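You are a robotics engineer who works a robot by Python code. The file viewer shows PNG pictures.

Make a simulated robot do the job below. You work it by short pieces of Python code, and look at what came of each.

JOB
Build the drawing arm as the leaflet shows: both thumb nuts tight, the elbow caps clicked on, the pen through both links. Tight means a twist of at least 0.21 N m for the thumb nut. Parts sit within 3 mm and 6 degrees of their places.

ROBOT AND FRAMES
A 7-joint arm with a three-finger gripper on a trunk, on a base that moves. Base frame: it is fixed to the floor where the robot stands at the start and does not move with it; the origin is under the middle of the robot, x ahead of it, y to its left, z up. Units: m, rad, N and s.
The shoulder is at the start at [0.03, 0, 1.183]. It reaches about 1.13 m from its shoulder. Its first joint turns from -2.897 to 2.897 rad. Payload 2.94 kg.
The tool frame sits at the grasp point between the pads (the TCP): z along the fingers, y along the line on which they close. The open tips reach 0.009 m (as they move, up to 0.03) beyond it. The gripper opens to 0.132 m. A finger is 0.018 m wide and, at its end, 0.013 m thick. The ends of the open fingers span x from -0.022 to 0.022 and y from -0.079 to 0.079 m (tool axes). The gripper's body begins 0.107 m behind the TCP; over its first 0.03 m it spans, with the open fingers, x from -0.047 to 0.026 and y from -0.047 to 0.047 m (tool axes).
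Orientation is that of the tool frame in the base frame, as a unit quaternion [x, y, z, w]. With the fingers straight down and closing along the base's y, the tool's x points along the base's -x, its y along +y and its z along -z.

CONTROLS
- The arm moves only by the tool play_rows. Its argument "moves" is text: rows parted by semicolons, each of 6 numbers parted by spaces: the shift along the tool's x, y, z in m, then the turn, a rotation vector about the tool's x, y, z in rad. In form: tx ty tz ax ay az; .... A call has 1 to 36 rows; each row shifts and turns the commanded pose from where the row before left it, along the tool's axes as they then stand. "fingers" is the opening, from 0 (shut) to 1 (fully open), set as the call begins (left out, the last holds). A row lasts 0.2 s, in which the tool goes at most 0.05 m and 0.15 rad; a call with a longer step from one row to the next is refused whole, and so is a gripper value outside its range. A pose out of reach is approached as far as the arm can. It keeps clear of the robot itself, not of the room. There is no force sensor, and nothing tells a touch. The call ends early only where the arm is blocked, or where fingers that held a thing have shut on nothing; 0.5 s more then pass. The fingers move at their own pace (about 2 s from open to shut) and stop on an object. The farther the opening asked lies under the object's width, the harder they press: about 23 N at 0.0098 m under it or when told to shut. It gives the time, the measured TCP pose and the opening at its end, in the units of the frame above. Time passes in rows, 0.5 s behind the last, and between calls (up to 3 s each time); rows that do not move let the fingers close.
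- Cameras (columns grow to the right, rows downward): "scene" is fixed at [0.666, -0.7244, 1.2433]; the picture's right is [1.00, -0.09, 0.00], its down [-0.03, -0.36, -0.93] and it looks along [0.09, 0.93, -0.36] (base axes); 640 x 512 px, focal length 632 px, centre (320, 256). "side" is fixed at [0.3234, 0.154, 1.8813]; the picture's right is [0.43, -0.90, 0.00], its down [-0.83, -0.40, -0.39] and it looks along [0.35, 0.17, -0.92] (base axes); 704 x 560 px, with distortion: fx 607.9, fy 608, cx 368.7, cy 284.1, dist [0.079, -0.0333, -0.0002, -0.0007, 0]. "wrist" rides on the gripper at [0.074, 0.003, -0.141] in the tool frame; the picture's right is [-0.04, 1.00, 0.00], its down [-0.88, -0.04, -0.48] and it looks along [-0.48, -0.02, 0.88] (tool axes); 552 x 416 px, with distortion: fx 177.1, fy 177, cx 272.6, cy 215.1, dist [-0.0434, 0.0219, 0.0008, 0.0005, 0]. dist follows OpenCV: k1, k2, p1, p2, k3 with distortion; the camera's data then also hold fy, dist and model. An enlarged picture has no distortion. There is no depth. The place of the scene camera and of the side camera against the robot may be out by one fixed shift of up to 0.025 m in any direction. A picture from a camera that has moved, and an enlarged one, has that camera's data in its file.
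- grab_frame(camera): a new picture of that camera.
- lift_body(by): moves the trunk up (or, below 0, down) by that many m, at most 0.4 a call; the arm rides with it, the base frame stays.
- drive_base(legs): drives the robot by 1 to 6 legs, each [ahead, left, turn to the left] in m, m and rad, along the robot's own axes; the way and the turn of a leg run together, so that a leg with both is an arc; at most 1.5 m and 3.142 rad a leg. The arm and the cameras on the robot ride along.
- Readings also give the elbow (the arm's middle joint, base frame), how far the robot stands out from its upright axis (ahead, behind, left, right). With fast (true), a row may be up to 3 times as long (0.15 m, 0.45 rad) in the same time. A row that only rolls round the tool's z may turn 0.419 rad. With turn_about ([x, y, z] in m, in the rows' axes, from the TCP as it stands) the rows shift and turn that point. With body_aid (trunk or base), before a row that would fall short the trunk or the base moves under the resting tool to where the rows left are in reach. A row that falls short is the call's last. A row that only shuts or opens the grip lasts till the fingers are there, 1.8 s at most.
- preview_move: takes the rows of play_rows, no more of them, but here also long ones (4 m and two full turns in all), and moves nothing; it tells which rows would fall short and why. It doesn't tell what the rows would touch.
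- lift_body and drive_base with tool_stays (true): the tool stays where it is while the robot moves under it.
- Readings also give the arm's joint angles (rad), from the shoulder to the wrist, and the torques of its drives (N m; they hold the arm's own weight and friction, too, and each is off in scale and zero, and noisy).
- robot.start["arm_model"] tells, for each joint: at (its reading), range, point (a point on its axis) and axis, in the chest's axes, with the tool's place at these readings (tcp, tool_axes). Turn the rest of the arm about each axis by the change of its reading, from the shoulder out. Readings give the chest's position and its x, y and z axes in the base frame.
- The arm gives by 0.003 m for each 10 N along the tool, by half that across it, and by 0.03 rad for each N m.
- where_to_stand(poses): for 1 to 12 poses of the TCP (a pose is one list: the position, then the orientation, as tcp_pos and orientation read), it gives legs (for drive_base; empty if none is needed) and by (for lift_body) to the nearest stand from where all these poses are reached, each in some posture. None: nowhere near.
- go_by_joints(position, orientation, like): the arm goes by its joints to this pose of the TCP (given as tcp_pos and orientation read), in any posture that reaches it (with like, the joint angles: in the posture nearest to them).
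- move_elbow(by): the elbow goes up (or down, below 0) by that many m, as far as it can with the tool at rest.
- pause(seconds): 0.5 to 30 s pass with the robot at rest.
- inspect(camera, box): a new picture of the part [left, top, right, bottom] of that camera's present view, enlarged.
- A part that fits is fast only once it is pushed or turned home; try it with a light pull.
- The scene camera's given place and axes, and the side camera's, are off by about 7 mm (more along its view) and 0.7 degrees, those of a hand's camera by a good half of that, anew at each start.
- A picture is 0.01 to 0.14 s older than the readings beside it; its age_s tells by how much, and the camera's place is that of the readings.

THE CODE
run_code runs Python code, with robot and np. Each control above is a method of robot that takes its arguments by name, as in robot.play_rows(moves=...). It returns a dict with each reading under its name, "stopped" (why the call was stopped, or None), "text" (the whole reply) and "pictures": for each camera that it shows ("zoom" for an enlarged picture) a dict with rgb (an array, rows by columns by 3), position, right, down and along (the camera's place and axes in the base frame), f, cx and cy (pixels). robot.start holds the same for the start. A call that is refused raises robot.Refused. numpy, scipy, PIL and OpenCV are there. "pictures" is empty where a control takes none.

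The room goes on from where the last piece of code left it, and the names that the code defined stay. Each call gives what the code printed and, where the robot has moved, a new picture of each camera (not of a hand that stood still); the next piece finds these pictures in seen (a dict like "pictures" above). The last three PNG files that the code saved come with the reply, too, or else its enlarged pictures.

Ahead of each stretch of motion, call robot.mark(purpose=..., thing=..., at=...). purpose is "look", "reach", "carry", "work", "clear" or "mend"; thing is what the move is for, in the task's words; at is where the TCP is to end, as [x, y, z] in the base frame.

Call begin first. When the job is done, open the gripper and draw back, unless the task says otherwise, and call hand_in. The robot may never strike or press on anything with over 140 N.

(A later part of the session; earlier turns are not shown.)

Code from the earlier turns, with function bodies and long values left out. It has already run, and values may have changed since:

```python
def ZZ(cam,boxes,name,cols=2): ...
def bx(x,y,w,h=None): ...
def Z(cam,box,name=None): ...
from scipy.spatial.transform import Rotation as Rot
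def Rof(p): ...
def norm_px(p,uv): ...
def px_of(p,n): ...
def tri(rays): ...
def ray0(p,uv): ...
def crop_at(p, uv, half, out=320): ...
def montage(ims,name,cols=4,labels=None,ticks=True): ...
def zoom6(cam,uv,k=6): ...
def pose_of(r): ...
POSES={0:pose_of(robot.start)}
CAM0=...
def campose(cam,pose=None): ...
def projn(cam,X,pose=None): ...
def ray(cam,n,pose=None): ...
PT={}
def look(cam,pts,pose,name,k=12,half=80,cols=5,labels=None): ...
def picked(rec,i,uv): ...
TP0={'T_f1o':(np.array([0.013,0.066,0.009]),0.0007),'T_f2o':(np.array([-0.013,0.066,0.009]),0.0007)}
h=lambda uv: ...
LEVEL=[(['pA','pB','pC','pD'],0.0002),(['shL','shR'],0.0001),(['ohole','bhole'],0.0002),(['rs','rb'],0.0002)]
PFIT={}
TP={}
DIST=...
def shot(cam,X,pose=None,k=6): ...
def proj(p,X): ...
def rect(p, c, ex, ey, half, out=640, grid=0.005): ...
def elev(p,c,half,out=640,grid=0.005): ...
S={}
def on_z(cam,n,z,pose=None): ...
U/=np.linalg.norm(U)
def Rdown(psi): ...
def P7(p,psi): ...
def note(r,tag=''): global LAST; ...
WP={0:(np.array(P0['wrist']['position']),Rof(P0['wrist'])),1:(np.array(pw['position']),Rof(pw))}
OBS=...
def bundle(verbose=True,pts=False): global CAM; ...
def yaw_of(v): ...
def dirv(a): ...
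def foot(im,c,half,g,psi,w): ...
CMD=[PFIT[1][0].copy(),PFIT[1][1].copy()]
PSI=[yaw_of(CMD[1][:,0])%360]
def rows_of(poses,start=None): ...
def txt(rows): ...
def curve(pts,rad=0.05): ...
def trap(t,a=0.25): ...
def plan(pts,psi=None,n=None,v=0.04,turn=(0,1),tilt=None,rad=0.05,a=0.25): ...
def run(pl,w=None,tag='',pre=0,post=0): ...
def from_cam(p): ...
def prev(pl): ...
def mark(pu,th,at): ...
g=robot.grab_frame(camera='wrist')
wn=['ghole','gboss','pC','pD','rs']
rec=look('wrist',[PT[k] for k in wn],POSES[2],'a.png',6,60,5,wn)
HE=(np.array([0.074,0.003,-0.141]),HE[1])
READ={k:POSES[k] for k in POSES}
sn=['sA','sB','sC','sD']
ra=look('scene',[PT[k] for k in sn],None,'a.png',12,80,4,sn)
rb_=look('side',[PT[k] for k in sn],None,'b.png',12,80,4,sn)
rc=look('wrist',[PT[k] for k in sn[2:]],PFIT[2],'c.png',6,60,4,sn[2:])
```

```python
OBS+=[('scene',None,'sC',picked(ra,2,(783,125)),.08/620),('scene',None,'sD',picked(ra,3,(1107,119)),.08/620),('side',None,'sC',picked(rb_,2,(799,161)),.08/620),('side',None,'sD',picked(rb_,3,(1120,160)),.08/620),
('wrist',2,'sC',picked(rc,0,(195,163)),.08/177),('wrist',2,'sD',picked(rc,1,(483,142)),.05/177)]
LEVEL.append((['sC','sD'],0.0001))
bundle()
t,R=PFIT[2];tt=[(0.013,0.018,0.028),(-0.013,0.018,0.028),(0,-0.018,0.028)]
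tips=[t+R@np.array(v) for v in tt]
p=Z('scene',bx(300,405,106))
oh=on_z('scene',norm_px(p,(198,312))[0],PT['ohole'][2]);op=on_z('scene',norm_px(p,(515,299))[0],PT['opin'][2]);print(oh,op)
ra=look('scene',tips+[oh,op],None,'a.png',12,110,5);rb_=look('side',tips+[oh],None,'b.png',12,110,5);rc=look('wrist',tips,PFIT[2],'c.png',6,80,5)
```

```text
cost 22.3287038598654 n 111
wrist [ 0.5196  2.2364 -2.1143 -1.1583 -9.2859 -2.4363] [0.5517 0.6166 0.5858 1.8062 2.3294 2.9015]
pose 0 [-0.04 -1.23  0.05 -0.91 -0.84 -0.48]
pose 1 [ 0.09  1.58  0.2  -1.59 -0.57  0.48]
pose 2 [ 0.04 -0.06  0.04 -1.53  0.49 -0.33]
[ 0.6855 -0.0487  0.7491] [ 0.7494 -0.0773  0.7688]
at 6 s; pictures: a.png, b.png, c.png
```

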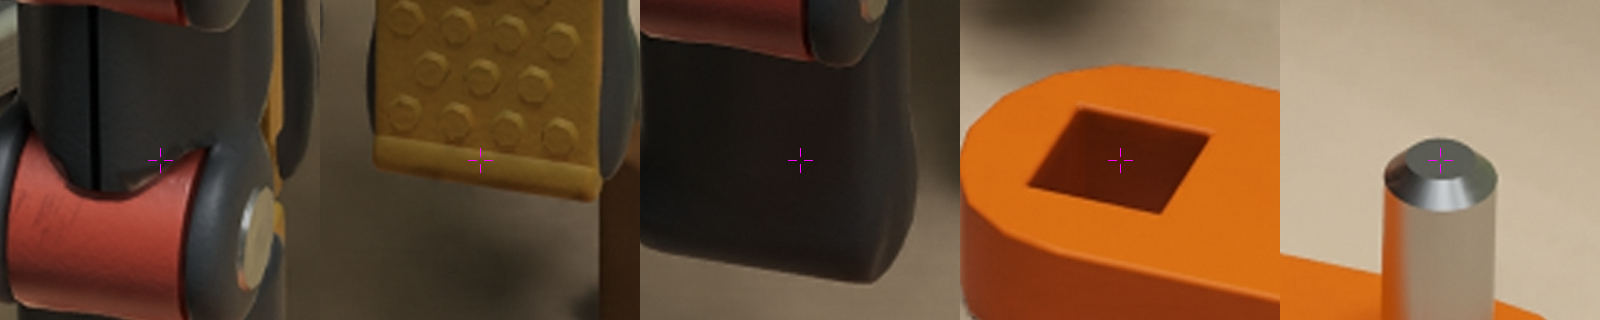

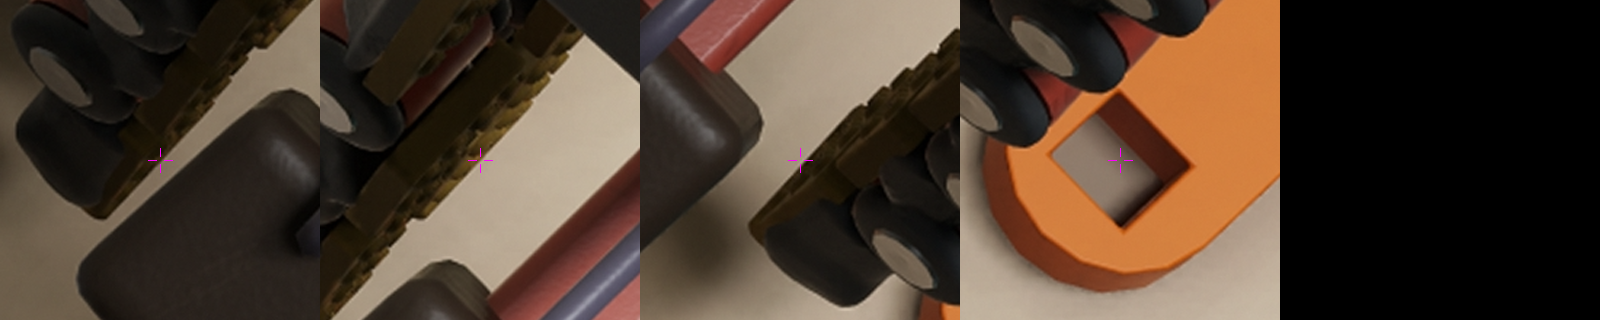

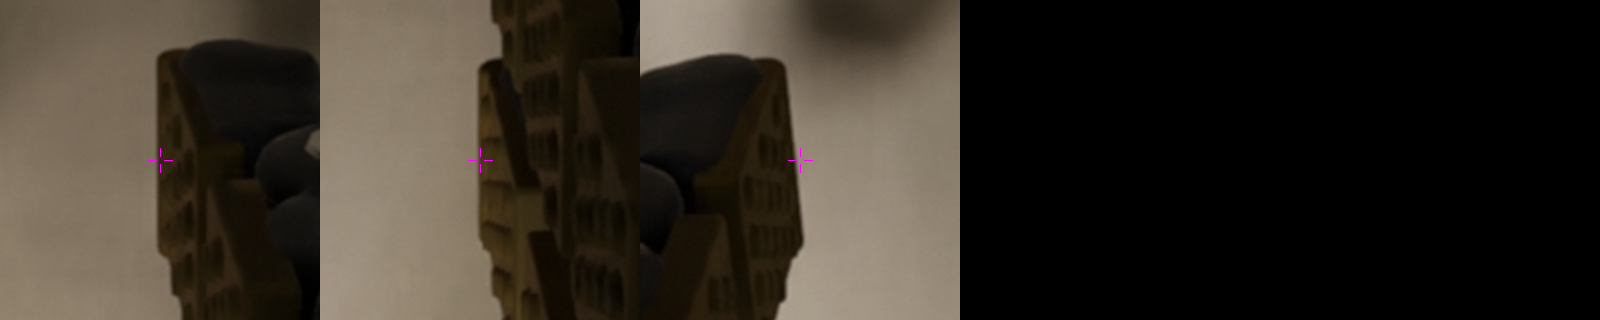

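```python
for k,v in zip(['T_f1n','T_f2n','T_thn'],[(0.013,0.018,0.030),(-0.013,0.018,0.030),(0,-0.018,0.030)]): TP0[k]=(np.array(v),0.0004)
OBS+=[('scene',2,'T_f2n',picked(ra,1,(485,184)),.15/620),('wrist',2,'T_f1n',picked(rc,0,(157,153)),.2/177),('wrist',2,'T_f2n',picked(rc,1,(478,155)),.2/177),('wrist',2,'T_thn',picked(rc,2,(795,155)),.2/177)]
bundle(pts=True)
oh=tri([ray('scene',picked(ra,3,(1120,160))),ray('side',picked(rb_,3,(1121,161)))])[0];op=on_z('scene',picked(ra,4,(1441,159)),PT['opin'][2]);print(oh,op)
ZT=PT['ohole'][2]-0.010
def sync(pose):
    y=yaw_of(pose[1][:,0]);PSI[0]+= (y-PSI[0]+180)%360-180
    CMD[0],CMD[1]=pose[0].copy(),pose[1].copy()
sync(PFIT[2])
ao=yaw_of(op-oh);go=oh+0.025*dirv(ao);go[2]=ZT+0.0312;print(ao,go)
mark('reach','orange crank',go)
r=run(plan([[go[0],go[1],0.80],go],ao+180,n=7,turn=(0,0.6),rad=0.015),None,'at-orange')
```

```text
cost 23.396079815838494 n 119
wrist [ 0.7157  2.4354 -2.0845 -1.0349 -9.2997 -2.1265] [0.397  0.4721 0.4028 1.8014 2.2912 2.7947]
pose 0 [-0.06 -1.23  0.06 -1.02 -0.94 -0.43]
pose 1 [ 0.2   1.72  0.21 -1.59 -0.76  0.53]
pose 2 [-0.04 -0.18  0.02 -1.48  0.49 -0.28]
bhole [1.0837 0.0286 0.749 ] [1.2 1.9 1.2]
bpin [1.0598 0.0945 0.7787] [1.2 1.9 1.2]
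gboss [ 0.8363 -0.0462  0.7855] [1.2 1.4 1.2]
ghole [0.7334 0.063  0.7691] [1.2 1.3 1.2]
lBR [0.8089 0.3442 0.7443] [1.5 1.4 1.3]
lTL [0.6473 0.7601 1.0045] [2.5 1.3 1.4]
lTR [0.9222 0.4422 1.0046] [1.7 1.6 1.3]
nut1 [0.4191 0.5204 0.7532] [1.9 1.4 1.3]
ohole [0.6631 0.0124 0.7491] [1.2 1.3 1.2]
opin [ 0.7289 -0.0116  0.7688] [1.2 1.3 1.2]
pA [0.4761 0.2121 0.7787] [1.3 1.3 1.2]
pB [0.5558 0.2875 0.7788] [1.4 1.3 1.2]
pC [0.6862 0.1493 0.7786] [1.2 1.3 1.2]
pD [0.6064 0.074  0.7787] [1.2 1.2 1.2]
pen [0.8994 0.051  0.8344] [1.2 1.5 1.2]
rb [1.1584 0.1615 0.7489] [1.3 2.1 1.3]
rs [1.0479 0.2632 0.7489] [1.4 1.8 1.3]
sC [0.7773 0.2033 0.7498] [1.3 1.4 1.2]
sD [0.6235 0.0583 0.7498] [1.2 1.2 1.2]
shL [0.6482 0.2991 0.8117] [1.4 1.3 1.2]
shR [0.7032 0.241  0.8117] [1.3 1.3 1.2]
spacer [ 0.9644 -0.0022  0.7485] [1.2 1.7 1.2]
T_f1n [0.0131 0.0181 0.03  ] [0.3 0.3 0.4]
T_f1o [0.0133 0.0664 0.0092] [0.3 0.4 0.4]
T_f2n [-0.0132  0.0181  0.03  ] [0.3 0.3 0.3]
T_f2o [-0.0128  0.0665  0.0092] [0.4 0.4 0.4]
T_thn [-0.0001 -0.0184  0.0299] [0.3 0.3 0.4]
T_tho [-0.0001 -0.0666  0.0088] [0.5 0.5 0.7]
[ 0.6853 -0.0487  0.7491] [ 0.7493 -0.0771  0.7688]
-23.917070932703506 [ 0.7081 -0.0588  0.7703]
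at-orange t 7.8 pos [ 0.7097 -0.0543  0.7707] yaw 155.87 z-axis [0.0043 0.0011] w 0.0363 stop None
   q [0.834, 0.236, 0.953, 1.827, 0.019, 0.119, 0.34] tau [0.04, -21.36, -15.86, -4.95, -0.31, -0.03, 0.21]
   read-cmd [1.59 4.53 0.44] [ 1.1 -4.3 -3.6]  cam-cmd [0.36 1.75 1.15] [ 1.4 -5.3 -3.6]
at 8 s; pictures: scene, wrist, side
```

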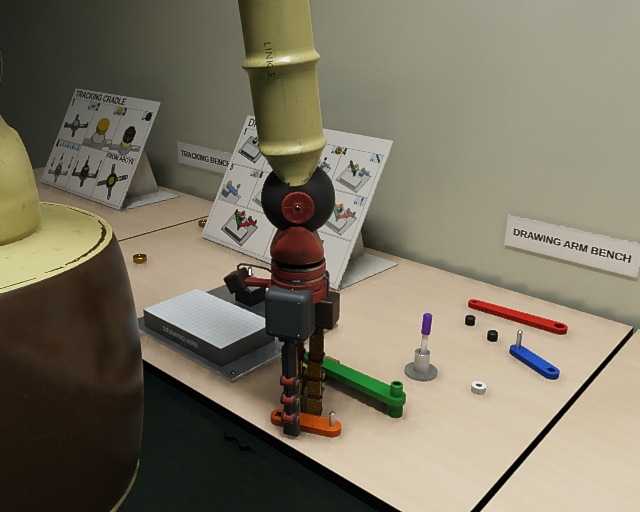

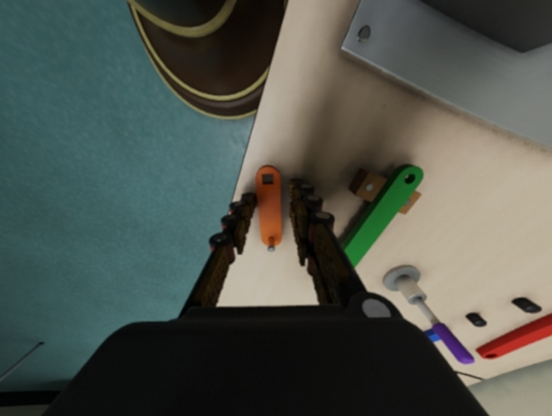

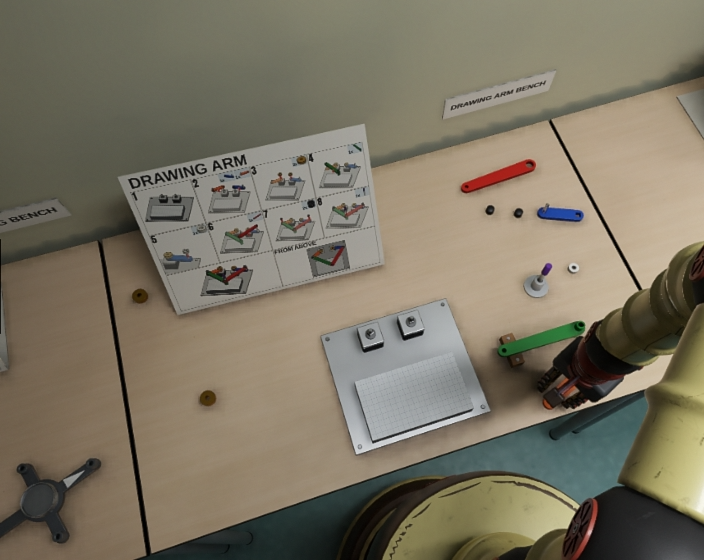

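```python
def newpose():
    p=robot.grab_frame(camera='wrist')['pictures']['wrist'];k=max(POSES)+1;POSES[k]=from_cam(p);READ[k]=pose_of(LAST);return k
pid=newpose()
PT['oh2']=oh;PT['op2']=op
OBS+=[('scene',None,'oh2',picked(ra,3,(1120,160)),.08/620),('side',None,'oh2',picked(rb_,3,(1121,161)),.08/620),('scene',None,'op2',picked(ra,4,(1441,159)),.08/620)]
LEVEL+=[(['oh2','ohole'],0.0001),(['op2','opin'],0.0001)];DIST.append(('oh2','op2',0.07))
wn=['oh2','op2','ghole','sD','pen']
rec=look('wrist',[PT[k] for k in wn],POSES[pid],'a.png',6,60,5,wn)
Z('scene',bx(303,415,80),'b.png');None
```

```text
at 8 s; pictures: a.png, b.png
```

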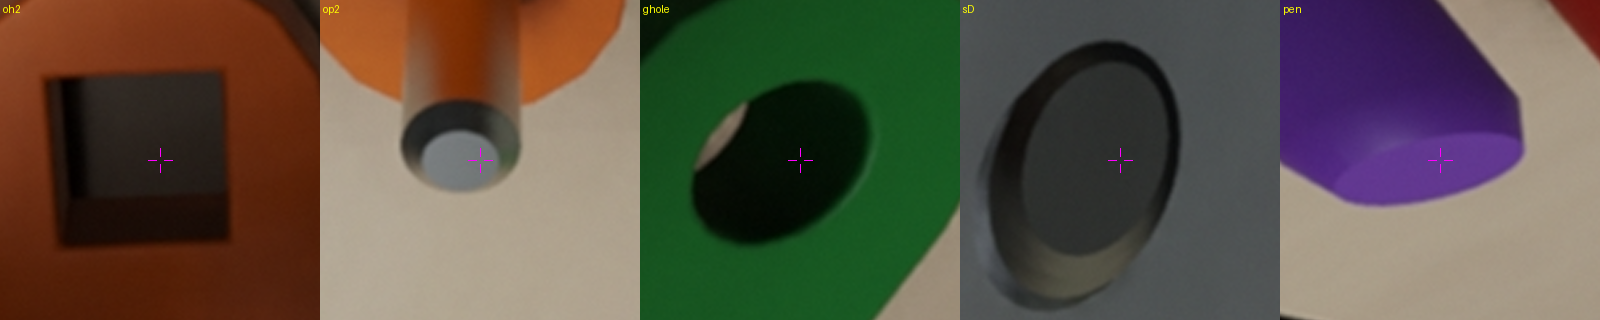

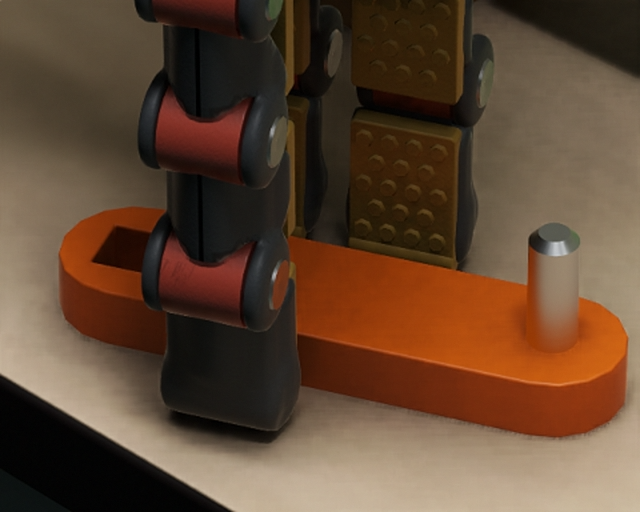

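```python
def addw(pid,rec,names,uvs,s=0.05):
    for i,(k,uv) in enumerate(zip(names,uvs)):
        if uv is not None: OBS.append(('wrist',pid,k,picked(rec,i,uv),s/177))
def rep(pid):
    t,R=PFIT[pid];print('true',t,'yaw %.2f'%yaw_of(R[:,0]),'z-axis',R[:2,2],'true-cmd',np.round((t-CMD[0])*1000,2),np.round(Rot.from_matrix(R@CMD[1].T).as_rotvec()*1000,1))
def intool(pose,X): return pose[1].T@(X-pose[0])
addw(pid,rec,wn,[(139,163),(460,161),(783,162),(1095,158),(1429,169)])
bundle();rep(pid)
print(intool(PFIT[pid],PT['oh2'])*1000,intool(PFIT[pid],PT['op2'])*1000)
```

```text
cost 25.531395522572588 n 134
wrist [ 0.7416  2.5307 -2.1145 -1.1105 -9.8004 -1.9845] [0.3692 0.441  0.3949 1.608  2.1181 2.727 ]
pose 0 [-0.22 -1.48  0.06 -0.53 -0.96 -0.34]
pose 1 [ 0.14  1.42  0.29 -1.22 -0.44  0.67]
pose 2 [-0.15 -0.46  0.07 -1.17  0.29 -0.14]
pose 3 [ 0.35  0.78 -0.13 -1.25  0.69 -0.44]
true [ 0.7088 -0.0563  0.7713] yaw 155.85 z-axis [0.0047 0.0002] true-cmd [0.71 2.52 1.02] [ 0.2 -4.7 -4. ]
[24.6691 -3.1466 21.9429] [-45.3487  -2.8905   2.6713]
at 8 s; pictures: none, as the robot has not moved
```

```python
sync(PFIT[pid])
go=PT['oh2']+0.025*dirv(ao);go[2]=ZT+0.0312
mark('reach','orange crank',go)
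r=run(plan([go],ao+180,n=1),0.013,'grip-orange',post=3)
pid=newpose()
wn=['oh2','op2','ghole','sD','pen']
rec=look('wrist',[PT[k] for k in wn],POSES[pid],'a.png',6,60,5,wn)
Z('scene',bx(303,415,80),'b.png');None
```

```text
grip-orange t 8.7 pos [ 0.7078 -0.0584  0.7686] yaw 156.35 z-axis [0.0024 0.0015] w 0.024 stop None
   q [0.845, 0.237, 0.955, 1.827, 0.01, 0.119, 0.332] tau [-0.13, -21.56, -15.4, -4.81, -0.25, -0.09, 0.22]
   read-cmd [-0.17  0.82 -1.66] [ 1.5 -2.4  4.6]  cam-cmd [ 0.98 -0.78 -0.82] [ 0.9 -2.6  7.7]
at 9 s; pictures: scene, wrist, side, a.png, b.png
```

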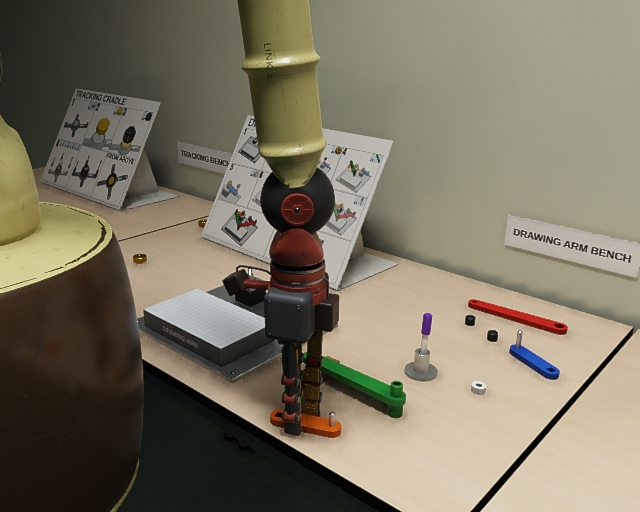

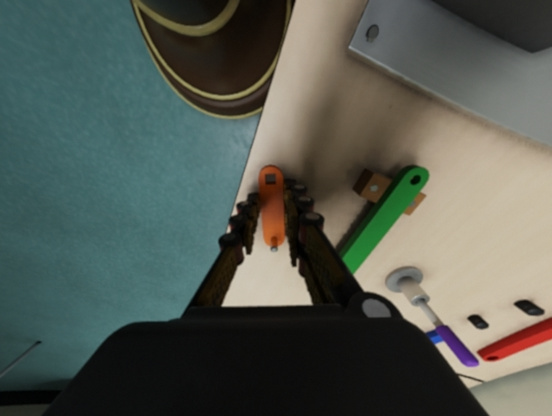

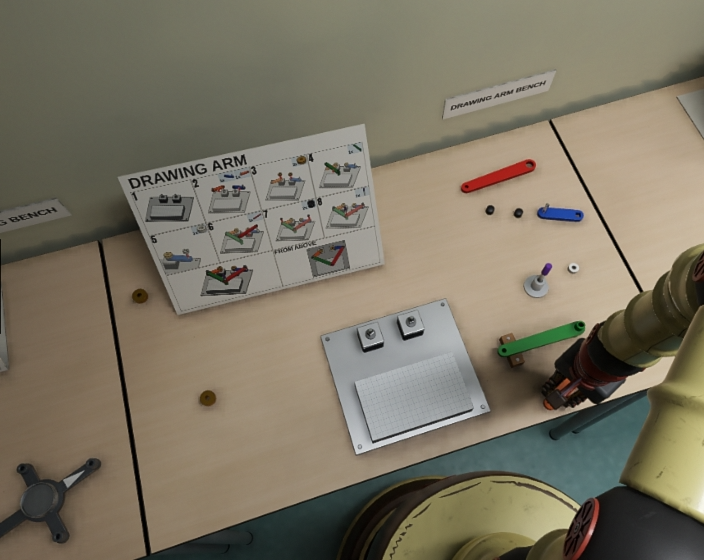

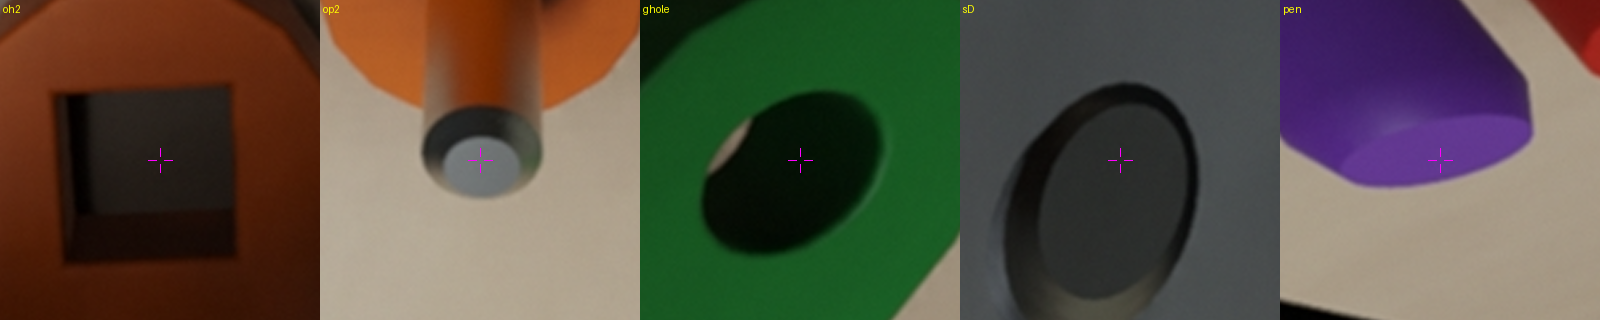

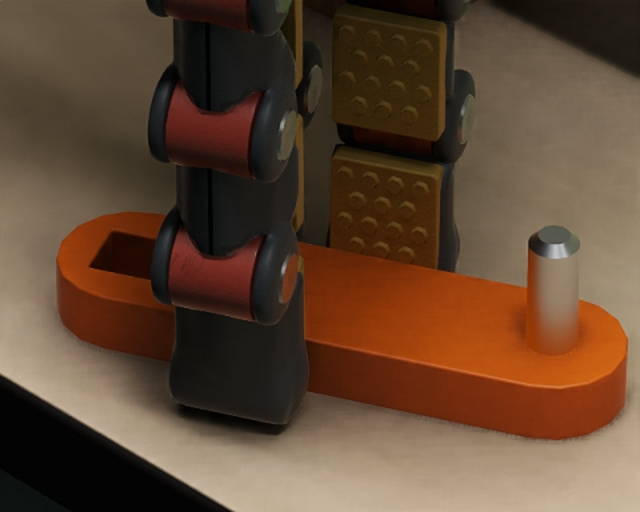

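```python
addw(pid,rec,wn,[None,None,(793,173),(1114,201),(1437,151)])
SIGP,SIGR=0.001,0.002
bundle();rep(pid)
pose=PFIT[pid]
hT=intool(pose,on_z('wrist',picked(rec,0,(146,178)),PT['ohole'][2],pose));pT=intool(pose,on_z('wrist',picked(rec,1,(482,166.5)),PT['opin'][2],pose));print(hT*1000,pT*1000)
AL,AR=162.5,-57.05
psiL=AL+180
tgt=PT['shL']+[0,0,0.010+0.005]-Rdown(psiL)@hT;print(tgt)
sync(pose)
pl=plan([[CMD[0][0],CMD[0][1],0.875],[tgt[0],tgt[1],0.895],tgt],psiL,turn=(0.08,0.95));prev(pl)
```

```text
cost 29.534992232622027 n 140
wrist [  0.7014   2.6039  -2.1135  -1.0173 -10.4617  -1.2355] [0.3162 0.355  0.3794 1.1745 1.5927 2.245 ]
pose 0 [-0.07 -1.24 -0.09 -0.58 -1.06 -0.2 ]
pose 1 [ 0.47  1.29  0.13 -0.92 -0.33  1.02]
pose 2 [ 0.08 -0.53 -0.11 -0.75  0.22  0.19]
pose 3 [ 0.54  0.71 -0.24 -1.43  0.53 -0.15]
pose 4 [-1.07 -0.14  0.38  1.93 -0.17 -1.21]
true [ 0.7079 -0.0601  0.7698] yaw 156.46 z-axis [0.0028 0.0028] true-cmd [-0.09 -0.92 -0.44] [ 2.8 -2.8  6.5]
[24.9888 -0.4371 20.7756] [-44.6875  -0.0735   1.233 ]
[0.6246 0.3058 0.8474]
30 rows 0.021990079911248257 0.14137316724405014
every row is in reach
at 9 s; pictures: scene, wrist, side
```

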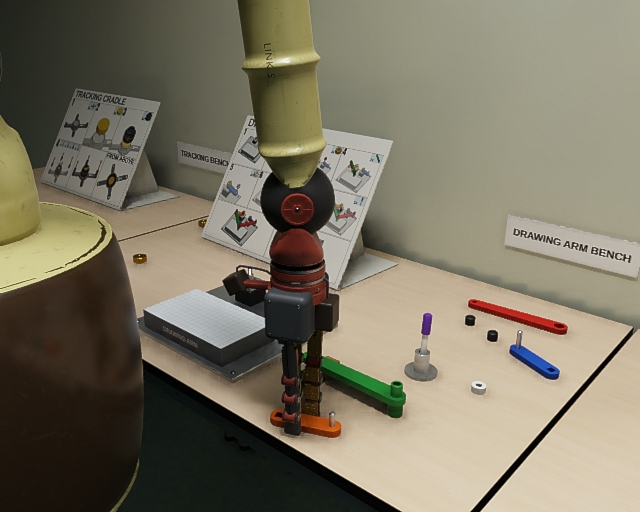

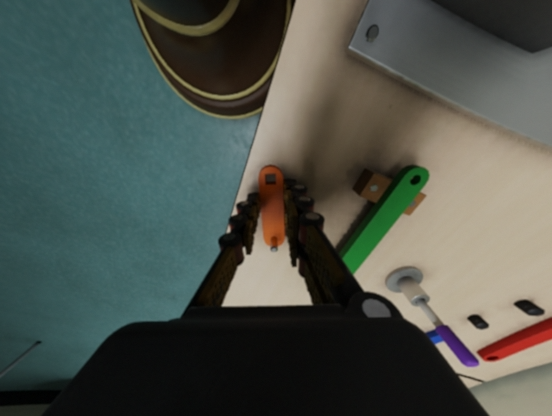

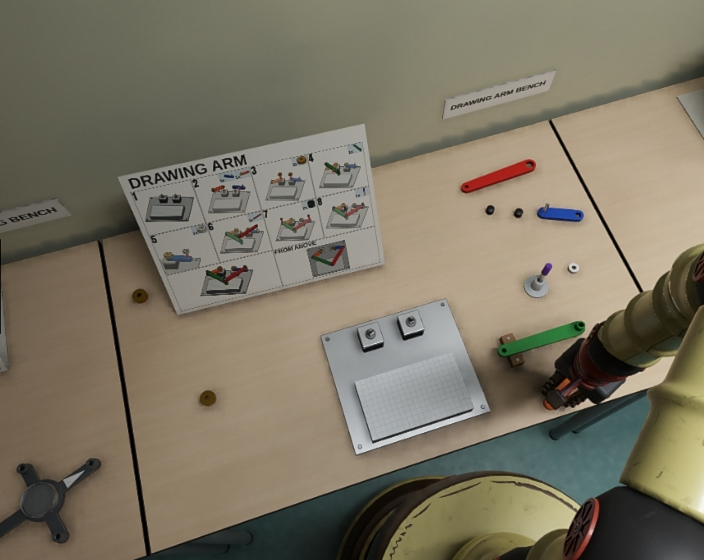

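```python
sync((pose[0]-np.array([0.8,-0.1,0.1])/1000,Rot.from_rotvec([-0.003,0.0032,-0.0034]).as_matrix()@pose[1]))
CH=[(pid,(CMD[0].copy(),CMD[1].copy()))]
def newpose():
    p=robot.grab_frame(camera='wrist')['pictures']['wrist'];k=max(POSES)+1;POSES[k]=from_cam(p);READ[k]=pose_of(LAST);CH.append((k,(CMD[0].copy(),CMD[1].copy())));return k
mark('carry','orange crank',tgt)
r=run(plan([[CMD[0][0],CMD[0][1],0.875],[tgt[0],tgt[1],0.895],tgt],psiL,turn=(0.08,0.95)),None,'over-shL')
pid=newpose();pose=POSES[pid]
def W(pose,v): return pose[0]+pose[1]@np.array(v)
wn=['shL','shR','pA','pB','pC','pD','sC','ghole']
rec=look('wrist',[PT[k] for k in wn]+[W(pose,hT),W(pose,pT)],pose,'a.png',6,60,5,wn+['h','p'])
Z('scene',bx(245,255,100),'b.png');None
```

```text
over-shL t 15.9 pos [0.6242 0.3063 0.8474] yaw -17.49 z-axis [-0.0023 -0.0017] w 0.024 stop None
   q [-0.096, 0.201, 0.794, 1.782, 0.003, 0.363, -1.97] tau [-0.21, -22.95, -18.04, -8.34, -0.38, 0.1, 0.31]
   read-cmd [-0.38  0.49 -0.01] [-1.7  2.3  0.1]  cam-cmd [-0.86 -0.46 -0.27] [-0.9  2.3 -1. ]
at 16 s; pictures: scene, wrist, side, a.png, b.png
```

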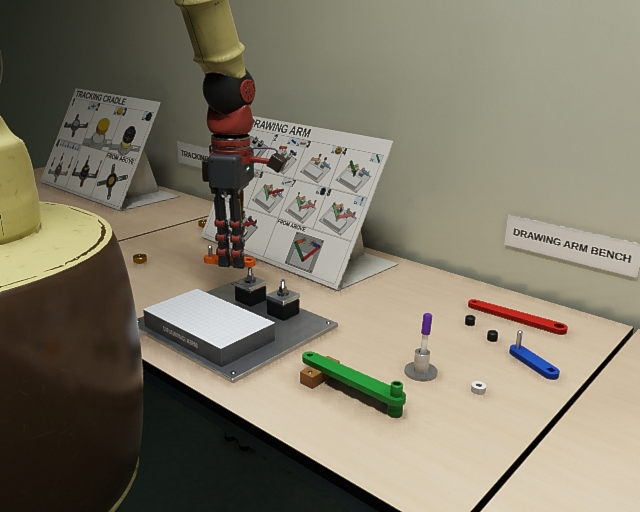

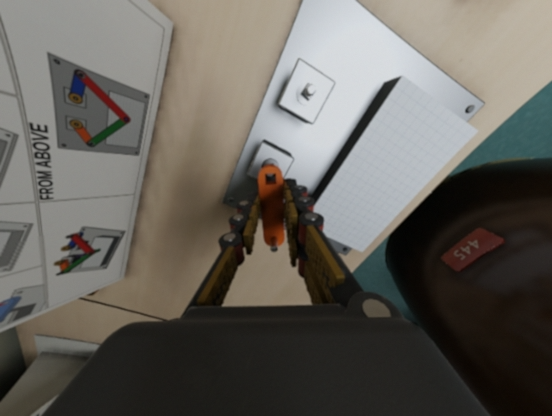

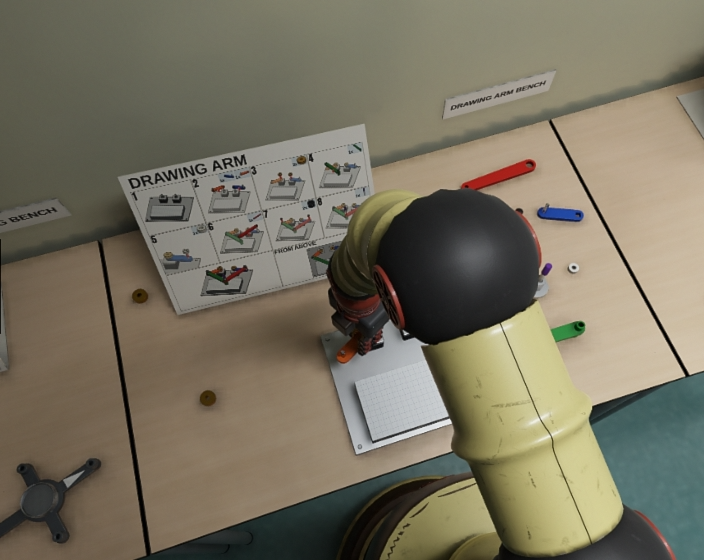

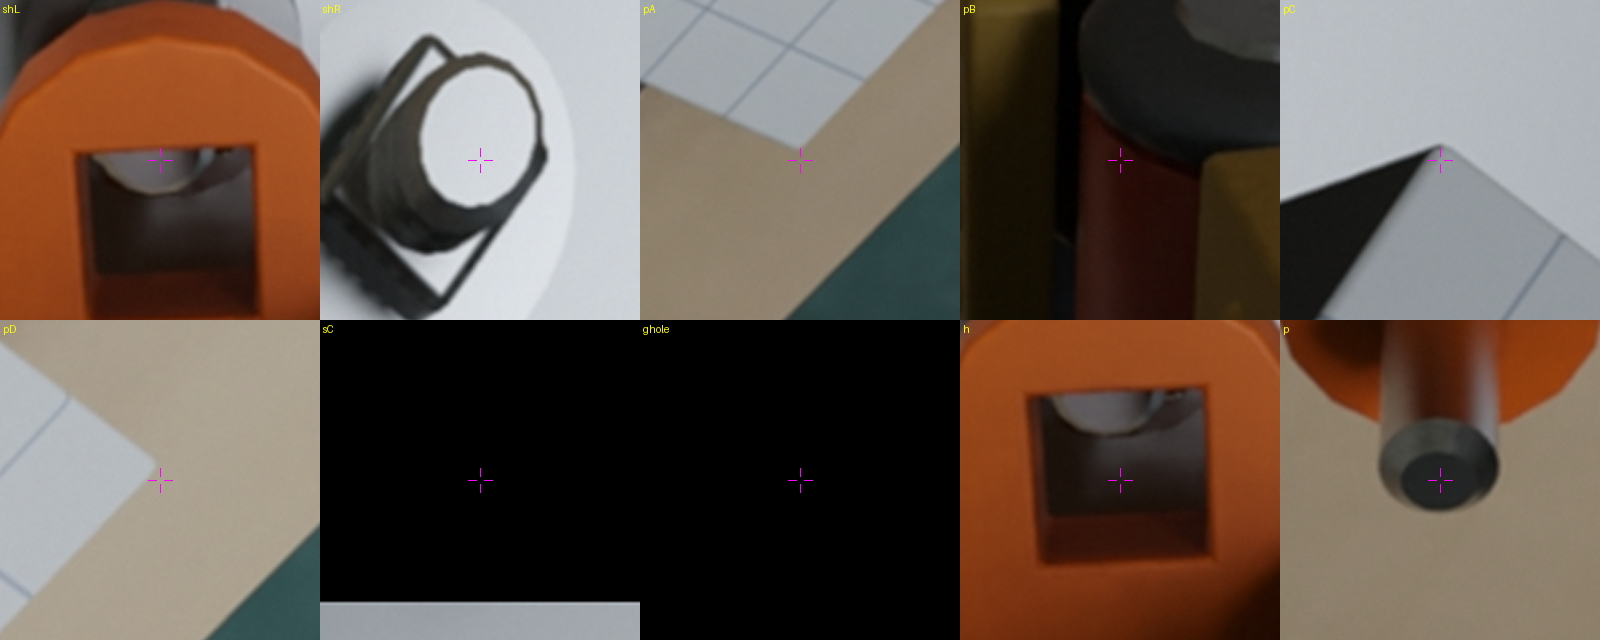

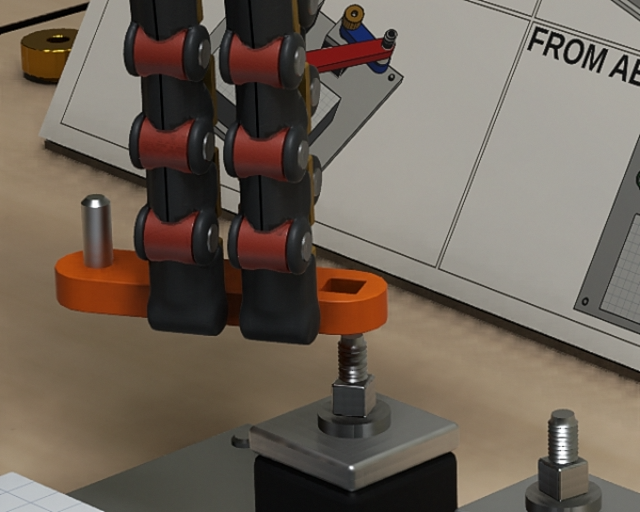

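```python
addw(pid,rec,wn,[None,(478,135.5)]);addw(pid,rec,wn,[(153,140),None,(801,151),None,(1438,143),(159,463)],0.15)
TP0['T_oh']=(hT,0.0004);TP0['T_op']=(pT,0.0004)
OBS+=[('wrist',pid,'T_oh',picked(rec,8,(1121,477)),.05/177),('wrist',pid,'T_op',picked(rec,9,(1438,480.5)),.05/177)]
bundle();rep(pid);pose=PFIT[pid]
ra=look('scene',[W(pose,hT),W(pose,pT),PT['nut2']],None,'a.png',12,80,3);rb_=look('side',[W(pose,pT),PT['nut2']],None,'b.png',12,80,3)
rc=look('wrist',[PT['sD'],PT['lBR']],pose,'c.png',6,60,3)
```

```text
cost 32.07429059678092 n 154
wrist [  0.5356   2.6249  -2.1005  -0.5556 -10.5925  -0.7183] [0.2746 0.2912 0.3505 1.0471 1.3871 1.8969]
pose 0 [ 0.05 -1.18 -0.11 -0.58 -1.28 -0.32]
pose 1 [ 0.79  1.14  0.1  -0.62 -0.56  0.82]
pose 2 [ 0.2  -0.56 -0.17 -0.87  0.06  0.02]
pose 3 [ 0.61  0.67 -0.31 -1.52  0.39 -0.28]
pose 4 [-0.99 -0.17  0.31  1.88 -0.31 -1.32]
pose 5 [-0.67  0.16  0.25 -0.35 -0.96  0.26]
true [0.6231 0.3055 0.8474] yaw -17.54 z-axis [-0.0014 -0.0013] true-cmd [-1.53 -0.3  -0.02] [-1.3  1.4 -0.8]
at 16 s; pictures: a.png, b.png, c.png
```

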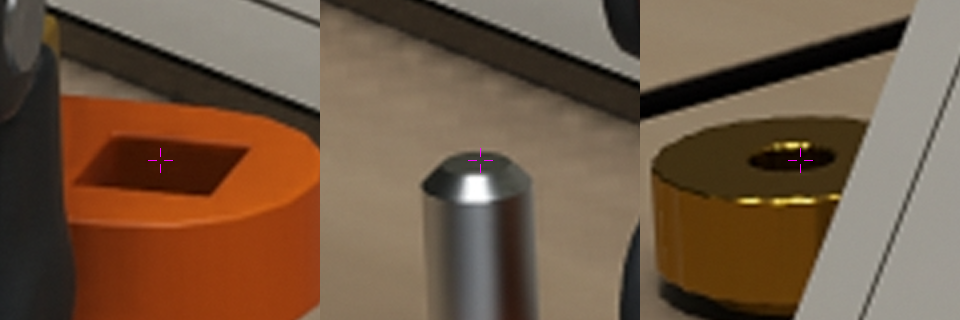

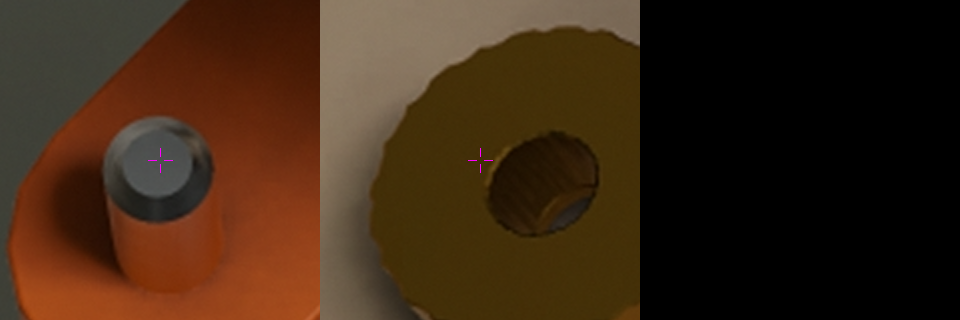

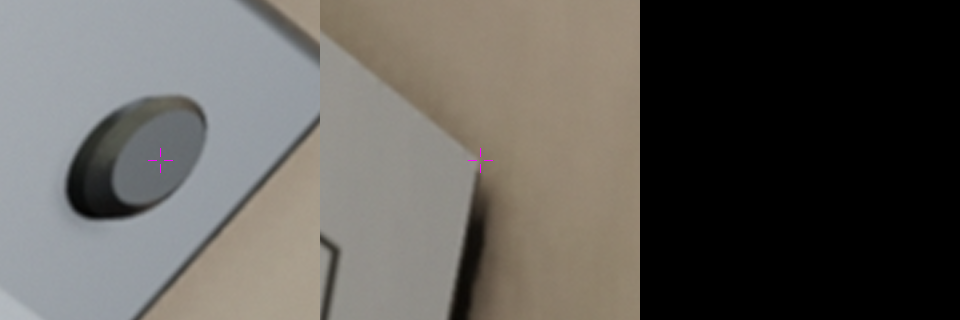

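```python
OBS+=[('scene',pid,'T_oh',picked(ra,0,(162,165)),.08/620),('scene',pid,'T_op',picked(ra,1,(476,163)),.08/620),('side',pid,'T_op',picked(rb_,0,(157.5,163)),.08/620),
('scene',None,'nut2',picked(ra,2,(792,157.5)),.08/620),('side',None,'nut2',picked(rb_,1,(542,183.5)),.08/620),('wrist',pid,'sD',picked(rc,0,(159,157)),.06/177),('wrist',pid,'lBR',picked(rc,1,(479,160)),.12/177)]
LEVEL.append((['nut1','nut2'],0.0001))
bundle();rep(pid);pose=PFIT[pid]
H=W(pose,TP['T_oh']);Pn=W(pose,TP['T_op']);print((H-PT['shL'])*1000,yaw_of(Pn-H),(Pn-H)*1000,TP['T_oh'],TP['T_op'])
print(yaw_of(PT['pD']-PT['pA']),yaw_of(PT['shR']-PT['shL']))
```

```text
cost 34.71741114312272 n 167
wrist [  0.6583   2.6472  -2.2569  -0.7638 -10.7354  -0.4377] [0.2484 0.2835 0.2617 0.9876 1.335  1.8786]
pose 0 [ 0.04 -1.14 -0.09 -0.54 -1.07 -0.23]
pose 1 [ 0.82  1.17  0.11 -0.7  -0.38  0.95]
pose 2 [ 0.22 -0.58 -0.15 -1.02  0.1   0.16]
pose 3 [ 0.63  0.65 -0.32 -1.61  0.41 -0.26]
pose 4 [-0.98 -0.2   0.29  1.91 -0.3  -1.27]
pose 5 [-0.74  0.17  0.23 -0.56 -0.65 -0.13]
true [0.623  0.3055 0.8474] yaw -17.57 z-axis [-0.0017 -0.0015] true-cmd [-1.6  -0.29 -0.04] [-1.5  1.7 -1.1]
[-1.9883 -0.475  14.7357] 162.502287789156 [-66.7633  21.0475  19.6021] [ 0.0251 -0.0004  0.0209] [-0.0449 -0.0002  0.0013]
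-46.76223151465988 -46.736628093892925
at 16 s; pictures: none, as the robot has not moved
```

```python
AL,AR=162.3,-57.25
d=PT['shL']-H;d[2]=0
a=CMD[0]+d+[0,0,-0.002];b=CMD[0]+d+[0,0,-0.0165]
mark('carry','orange crank',b)
R_=CMD[1].copy()
r=run(([(a,R_),(a+[0,0,-0.003],R_),(a+[0,0,-0.008],R_),(b+[0,0,0.002],R_),(b,R_)],PSI[0]),None,'thread')
pid=newpose();pose=POSES[pid]
wn=['shL','shR','pA','pC','pD','sD','lBR']
rec=look('wrist',[PT[k] for k in wn]+[W(pose,TP['T_oh']),W(pose,TP['T_op'])],pose,'a.png',6,60,5,wn+['h','p'])
ra=look('scene',[W(pose,TP['T_oh']),W(pose,TP['T_op'])],None,'b.png',12,80,3)
```

```text
thread t 17.3 pos [0.6273 0.3059 0.8308] yaw -17.38 z-axis [-0.0043 -0.0014] w 0.024 stop None
   q [-0.089, 0.237, 0.805, 1.758, 0.007, 0.342, -1.981] tau [1.55, -24.23, -19.03, -8.5, -0.39, -0.14, 0.14]
   read-cmd [ 0.73 -0.39 -0.11] [-1.4  4.3  2.1]  cam-cmd [-0.63 -0.94  0.73] [-2.2  2.8 -0.7]
at 17 s; pictures: scene, wrist, side, a.png, b.png
```

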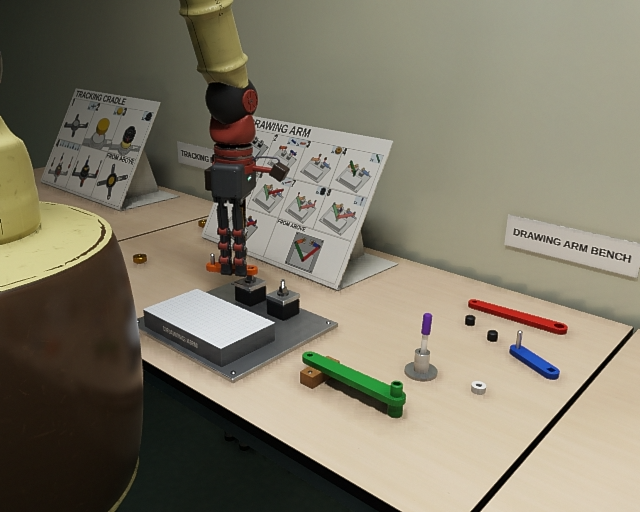

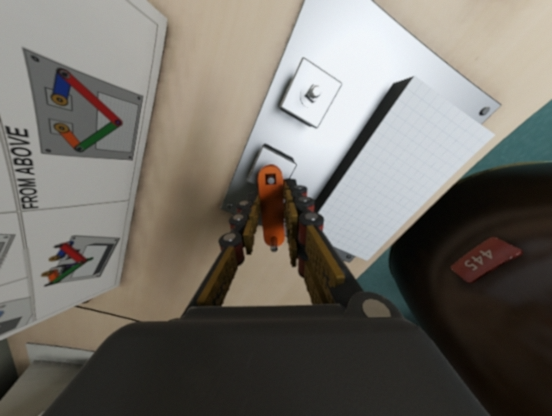

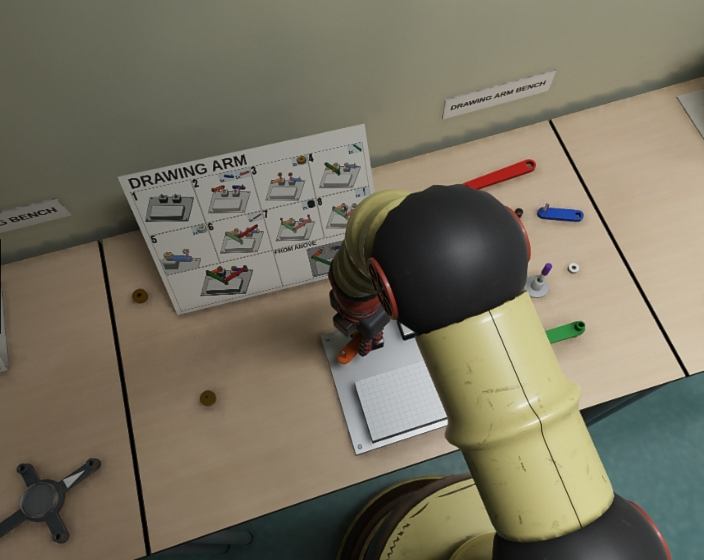

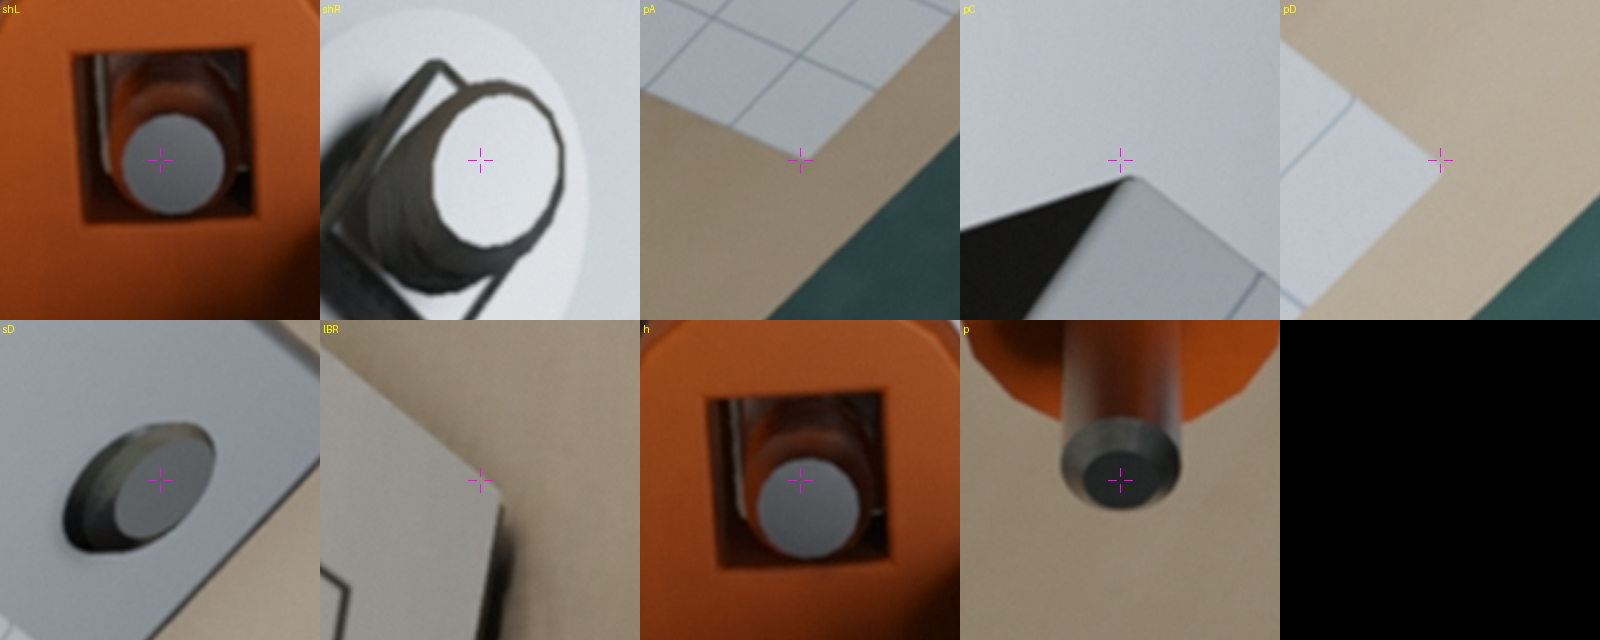

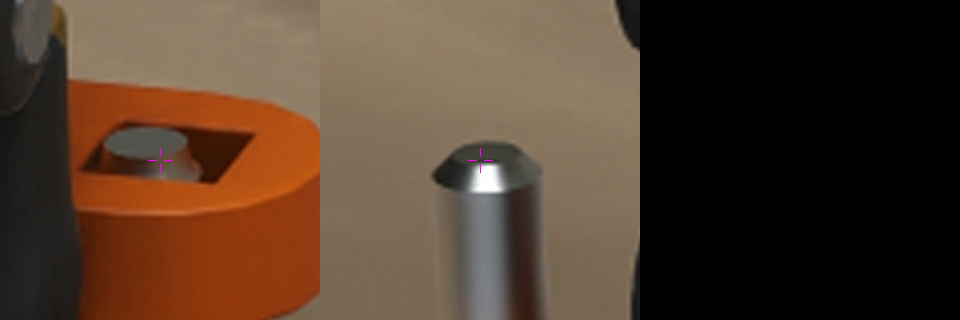

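```python
addw(pid,rec,wn,[(173,164),(495,171),None,None,None,(164.5,486)]);addw(pid,rec,wn,[None,None,(806,162),(1131,173),(1449,170),None,(503,495)],0.15)
OBS+=[('wrist',pid,'T_oh',picked(rec,7,(800,481)),.05/177),('wrist',pid,'T_op',picked(rec,8,(1120.5,479)),.05/177),('scene',pid,'T_oh',picked(ra,0,(169,152)),.08/620),('scene',pid,'T_op',picked(ra,1,(487,153)),.08/620)]
bundle();rep(pid);pose=PFIT[pid]
H=W(pose,TP['T_oh']);Pn=W(pose,TP['T_op']);print((H-PT['shL'])*1000,yaw_of(Pn-H))
for k in POSES: print(k,'read-true',np.round((READ[k][0]-PFIT[k][0])*1000,2),np.round(Rot.from_matrix(READ[k][1]@PFIT[k][1].T).as_rotvec()*1000,1))
```

```text
cost 40.38858245717169 n 189
wrist [  0.7088   2.6364  -2.2955  -0.8992 -10.7742  -0.852 ] [0.2359 0.2643 0.2534 0.8954 1.2329 1.7554]
pose 0 [ 0.01 -1.25 -0.11 -0.49 -0.9  -0.25]
pose 1 [ 0.69  1.14  0.03 -0.72 -0.04  0.99]
pose 2 [ 0.17 -0.65 -0.21 -1.07  0.05  0.21]
pose 3 [ 0.61  0.58 -0.38 -1.62  0.3  -0.31]
pose 4 [-0.99 -0.27  0.21  1.98 -0.41 -1.29]
pose 5 [-0.96  0.    0.21 -0.48 -0.23 -0.05]
pose 6 [ 0.41  0.49  0.32  0.39 -0.41  0.08]
true [0.6264 0.3058 0.832 ] yaw -17.54 z-axis [-0.0024 -0.0018] true-cmd [-0.22 -0.45  1.06] [-1.8  2.4 -0.7]
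[ 1.5508 -0.035  -0.6303] 162.55838711590286
0 read-true [ 2.01  1.61 -0.37] [ 1.2  1.3 -0.5]
1 read-true [ 1.12  0.19 -0.16] [ 0.4 -0.7 -0.2]
2 read-true [-1.6   3.02 -1.53] [ 1.1 -1.7 -1.1]
3 read-true [ 0.63  2.21 -0.33] [1.3 0.7 0.3]
4 read-true [-0.16  1.87 -1.05] [-1.3  0.7 -1.9]
5 read-true [1.43 0.95 0.05] [-0.3  0.2  1.2]
6 read-true [ 0.94  0.06 -1.16] [0.5 1.8 2.8]
at 17 s; pictures: none, as the robot has not moved
```

```python
def nudge(ds,w=None,tag='',post=0,pre=0):
    c=CMD[0].copy();R_=CMD[1].copy()
    return run(([(c+np.array(d)/1000,R_) for d in ds],PSI[0]),w,tag,pre=pre,post=post)
r=nudge([(-1.3,0,-1),(-1.3,0,-2.5)],tag='adj')
pid=newpose();pose=POSES[pid]
rec=look('wrist',[PT[k] for k in wn]+[W(pose,TP['T_oh']),W(pose,TP['T_op'])],pose,'a.png',6,60,5,wn+['h','p'])
ra=look('scene',[W(pose,TP['T_oh']),W(pose,TP['T_op'])],None,'b.png',12,80,3)
```

```text
adj t 18.0 pos [0.6282 0.3077 0.8277] yaw -17.49 z-axis [-0.0026 -0.0037] w 0.024 stop None
   q [-0.093, 0.241, 0.808, 1.756, 0.003, 0.337, -1.974] tau [-0.43, -23.66, -17.74, -7.77, -0.32, -0.05, 0.22]
   read-cmd [ 2.93  1.41 -0.71] [-3.7  2.6  0.1]  cam-cmd [1.96 0.11 1.84] [-0.8  3.8 -1.3]
at 18 s; pictures: scene, wrist, side, a.png, b.png
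```

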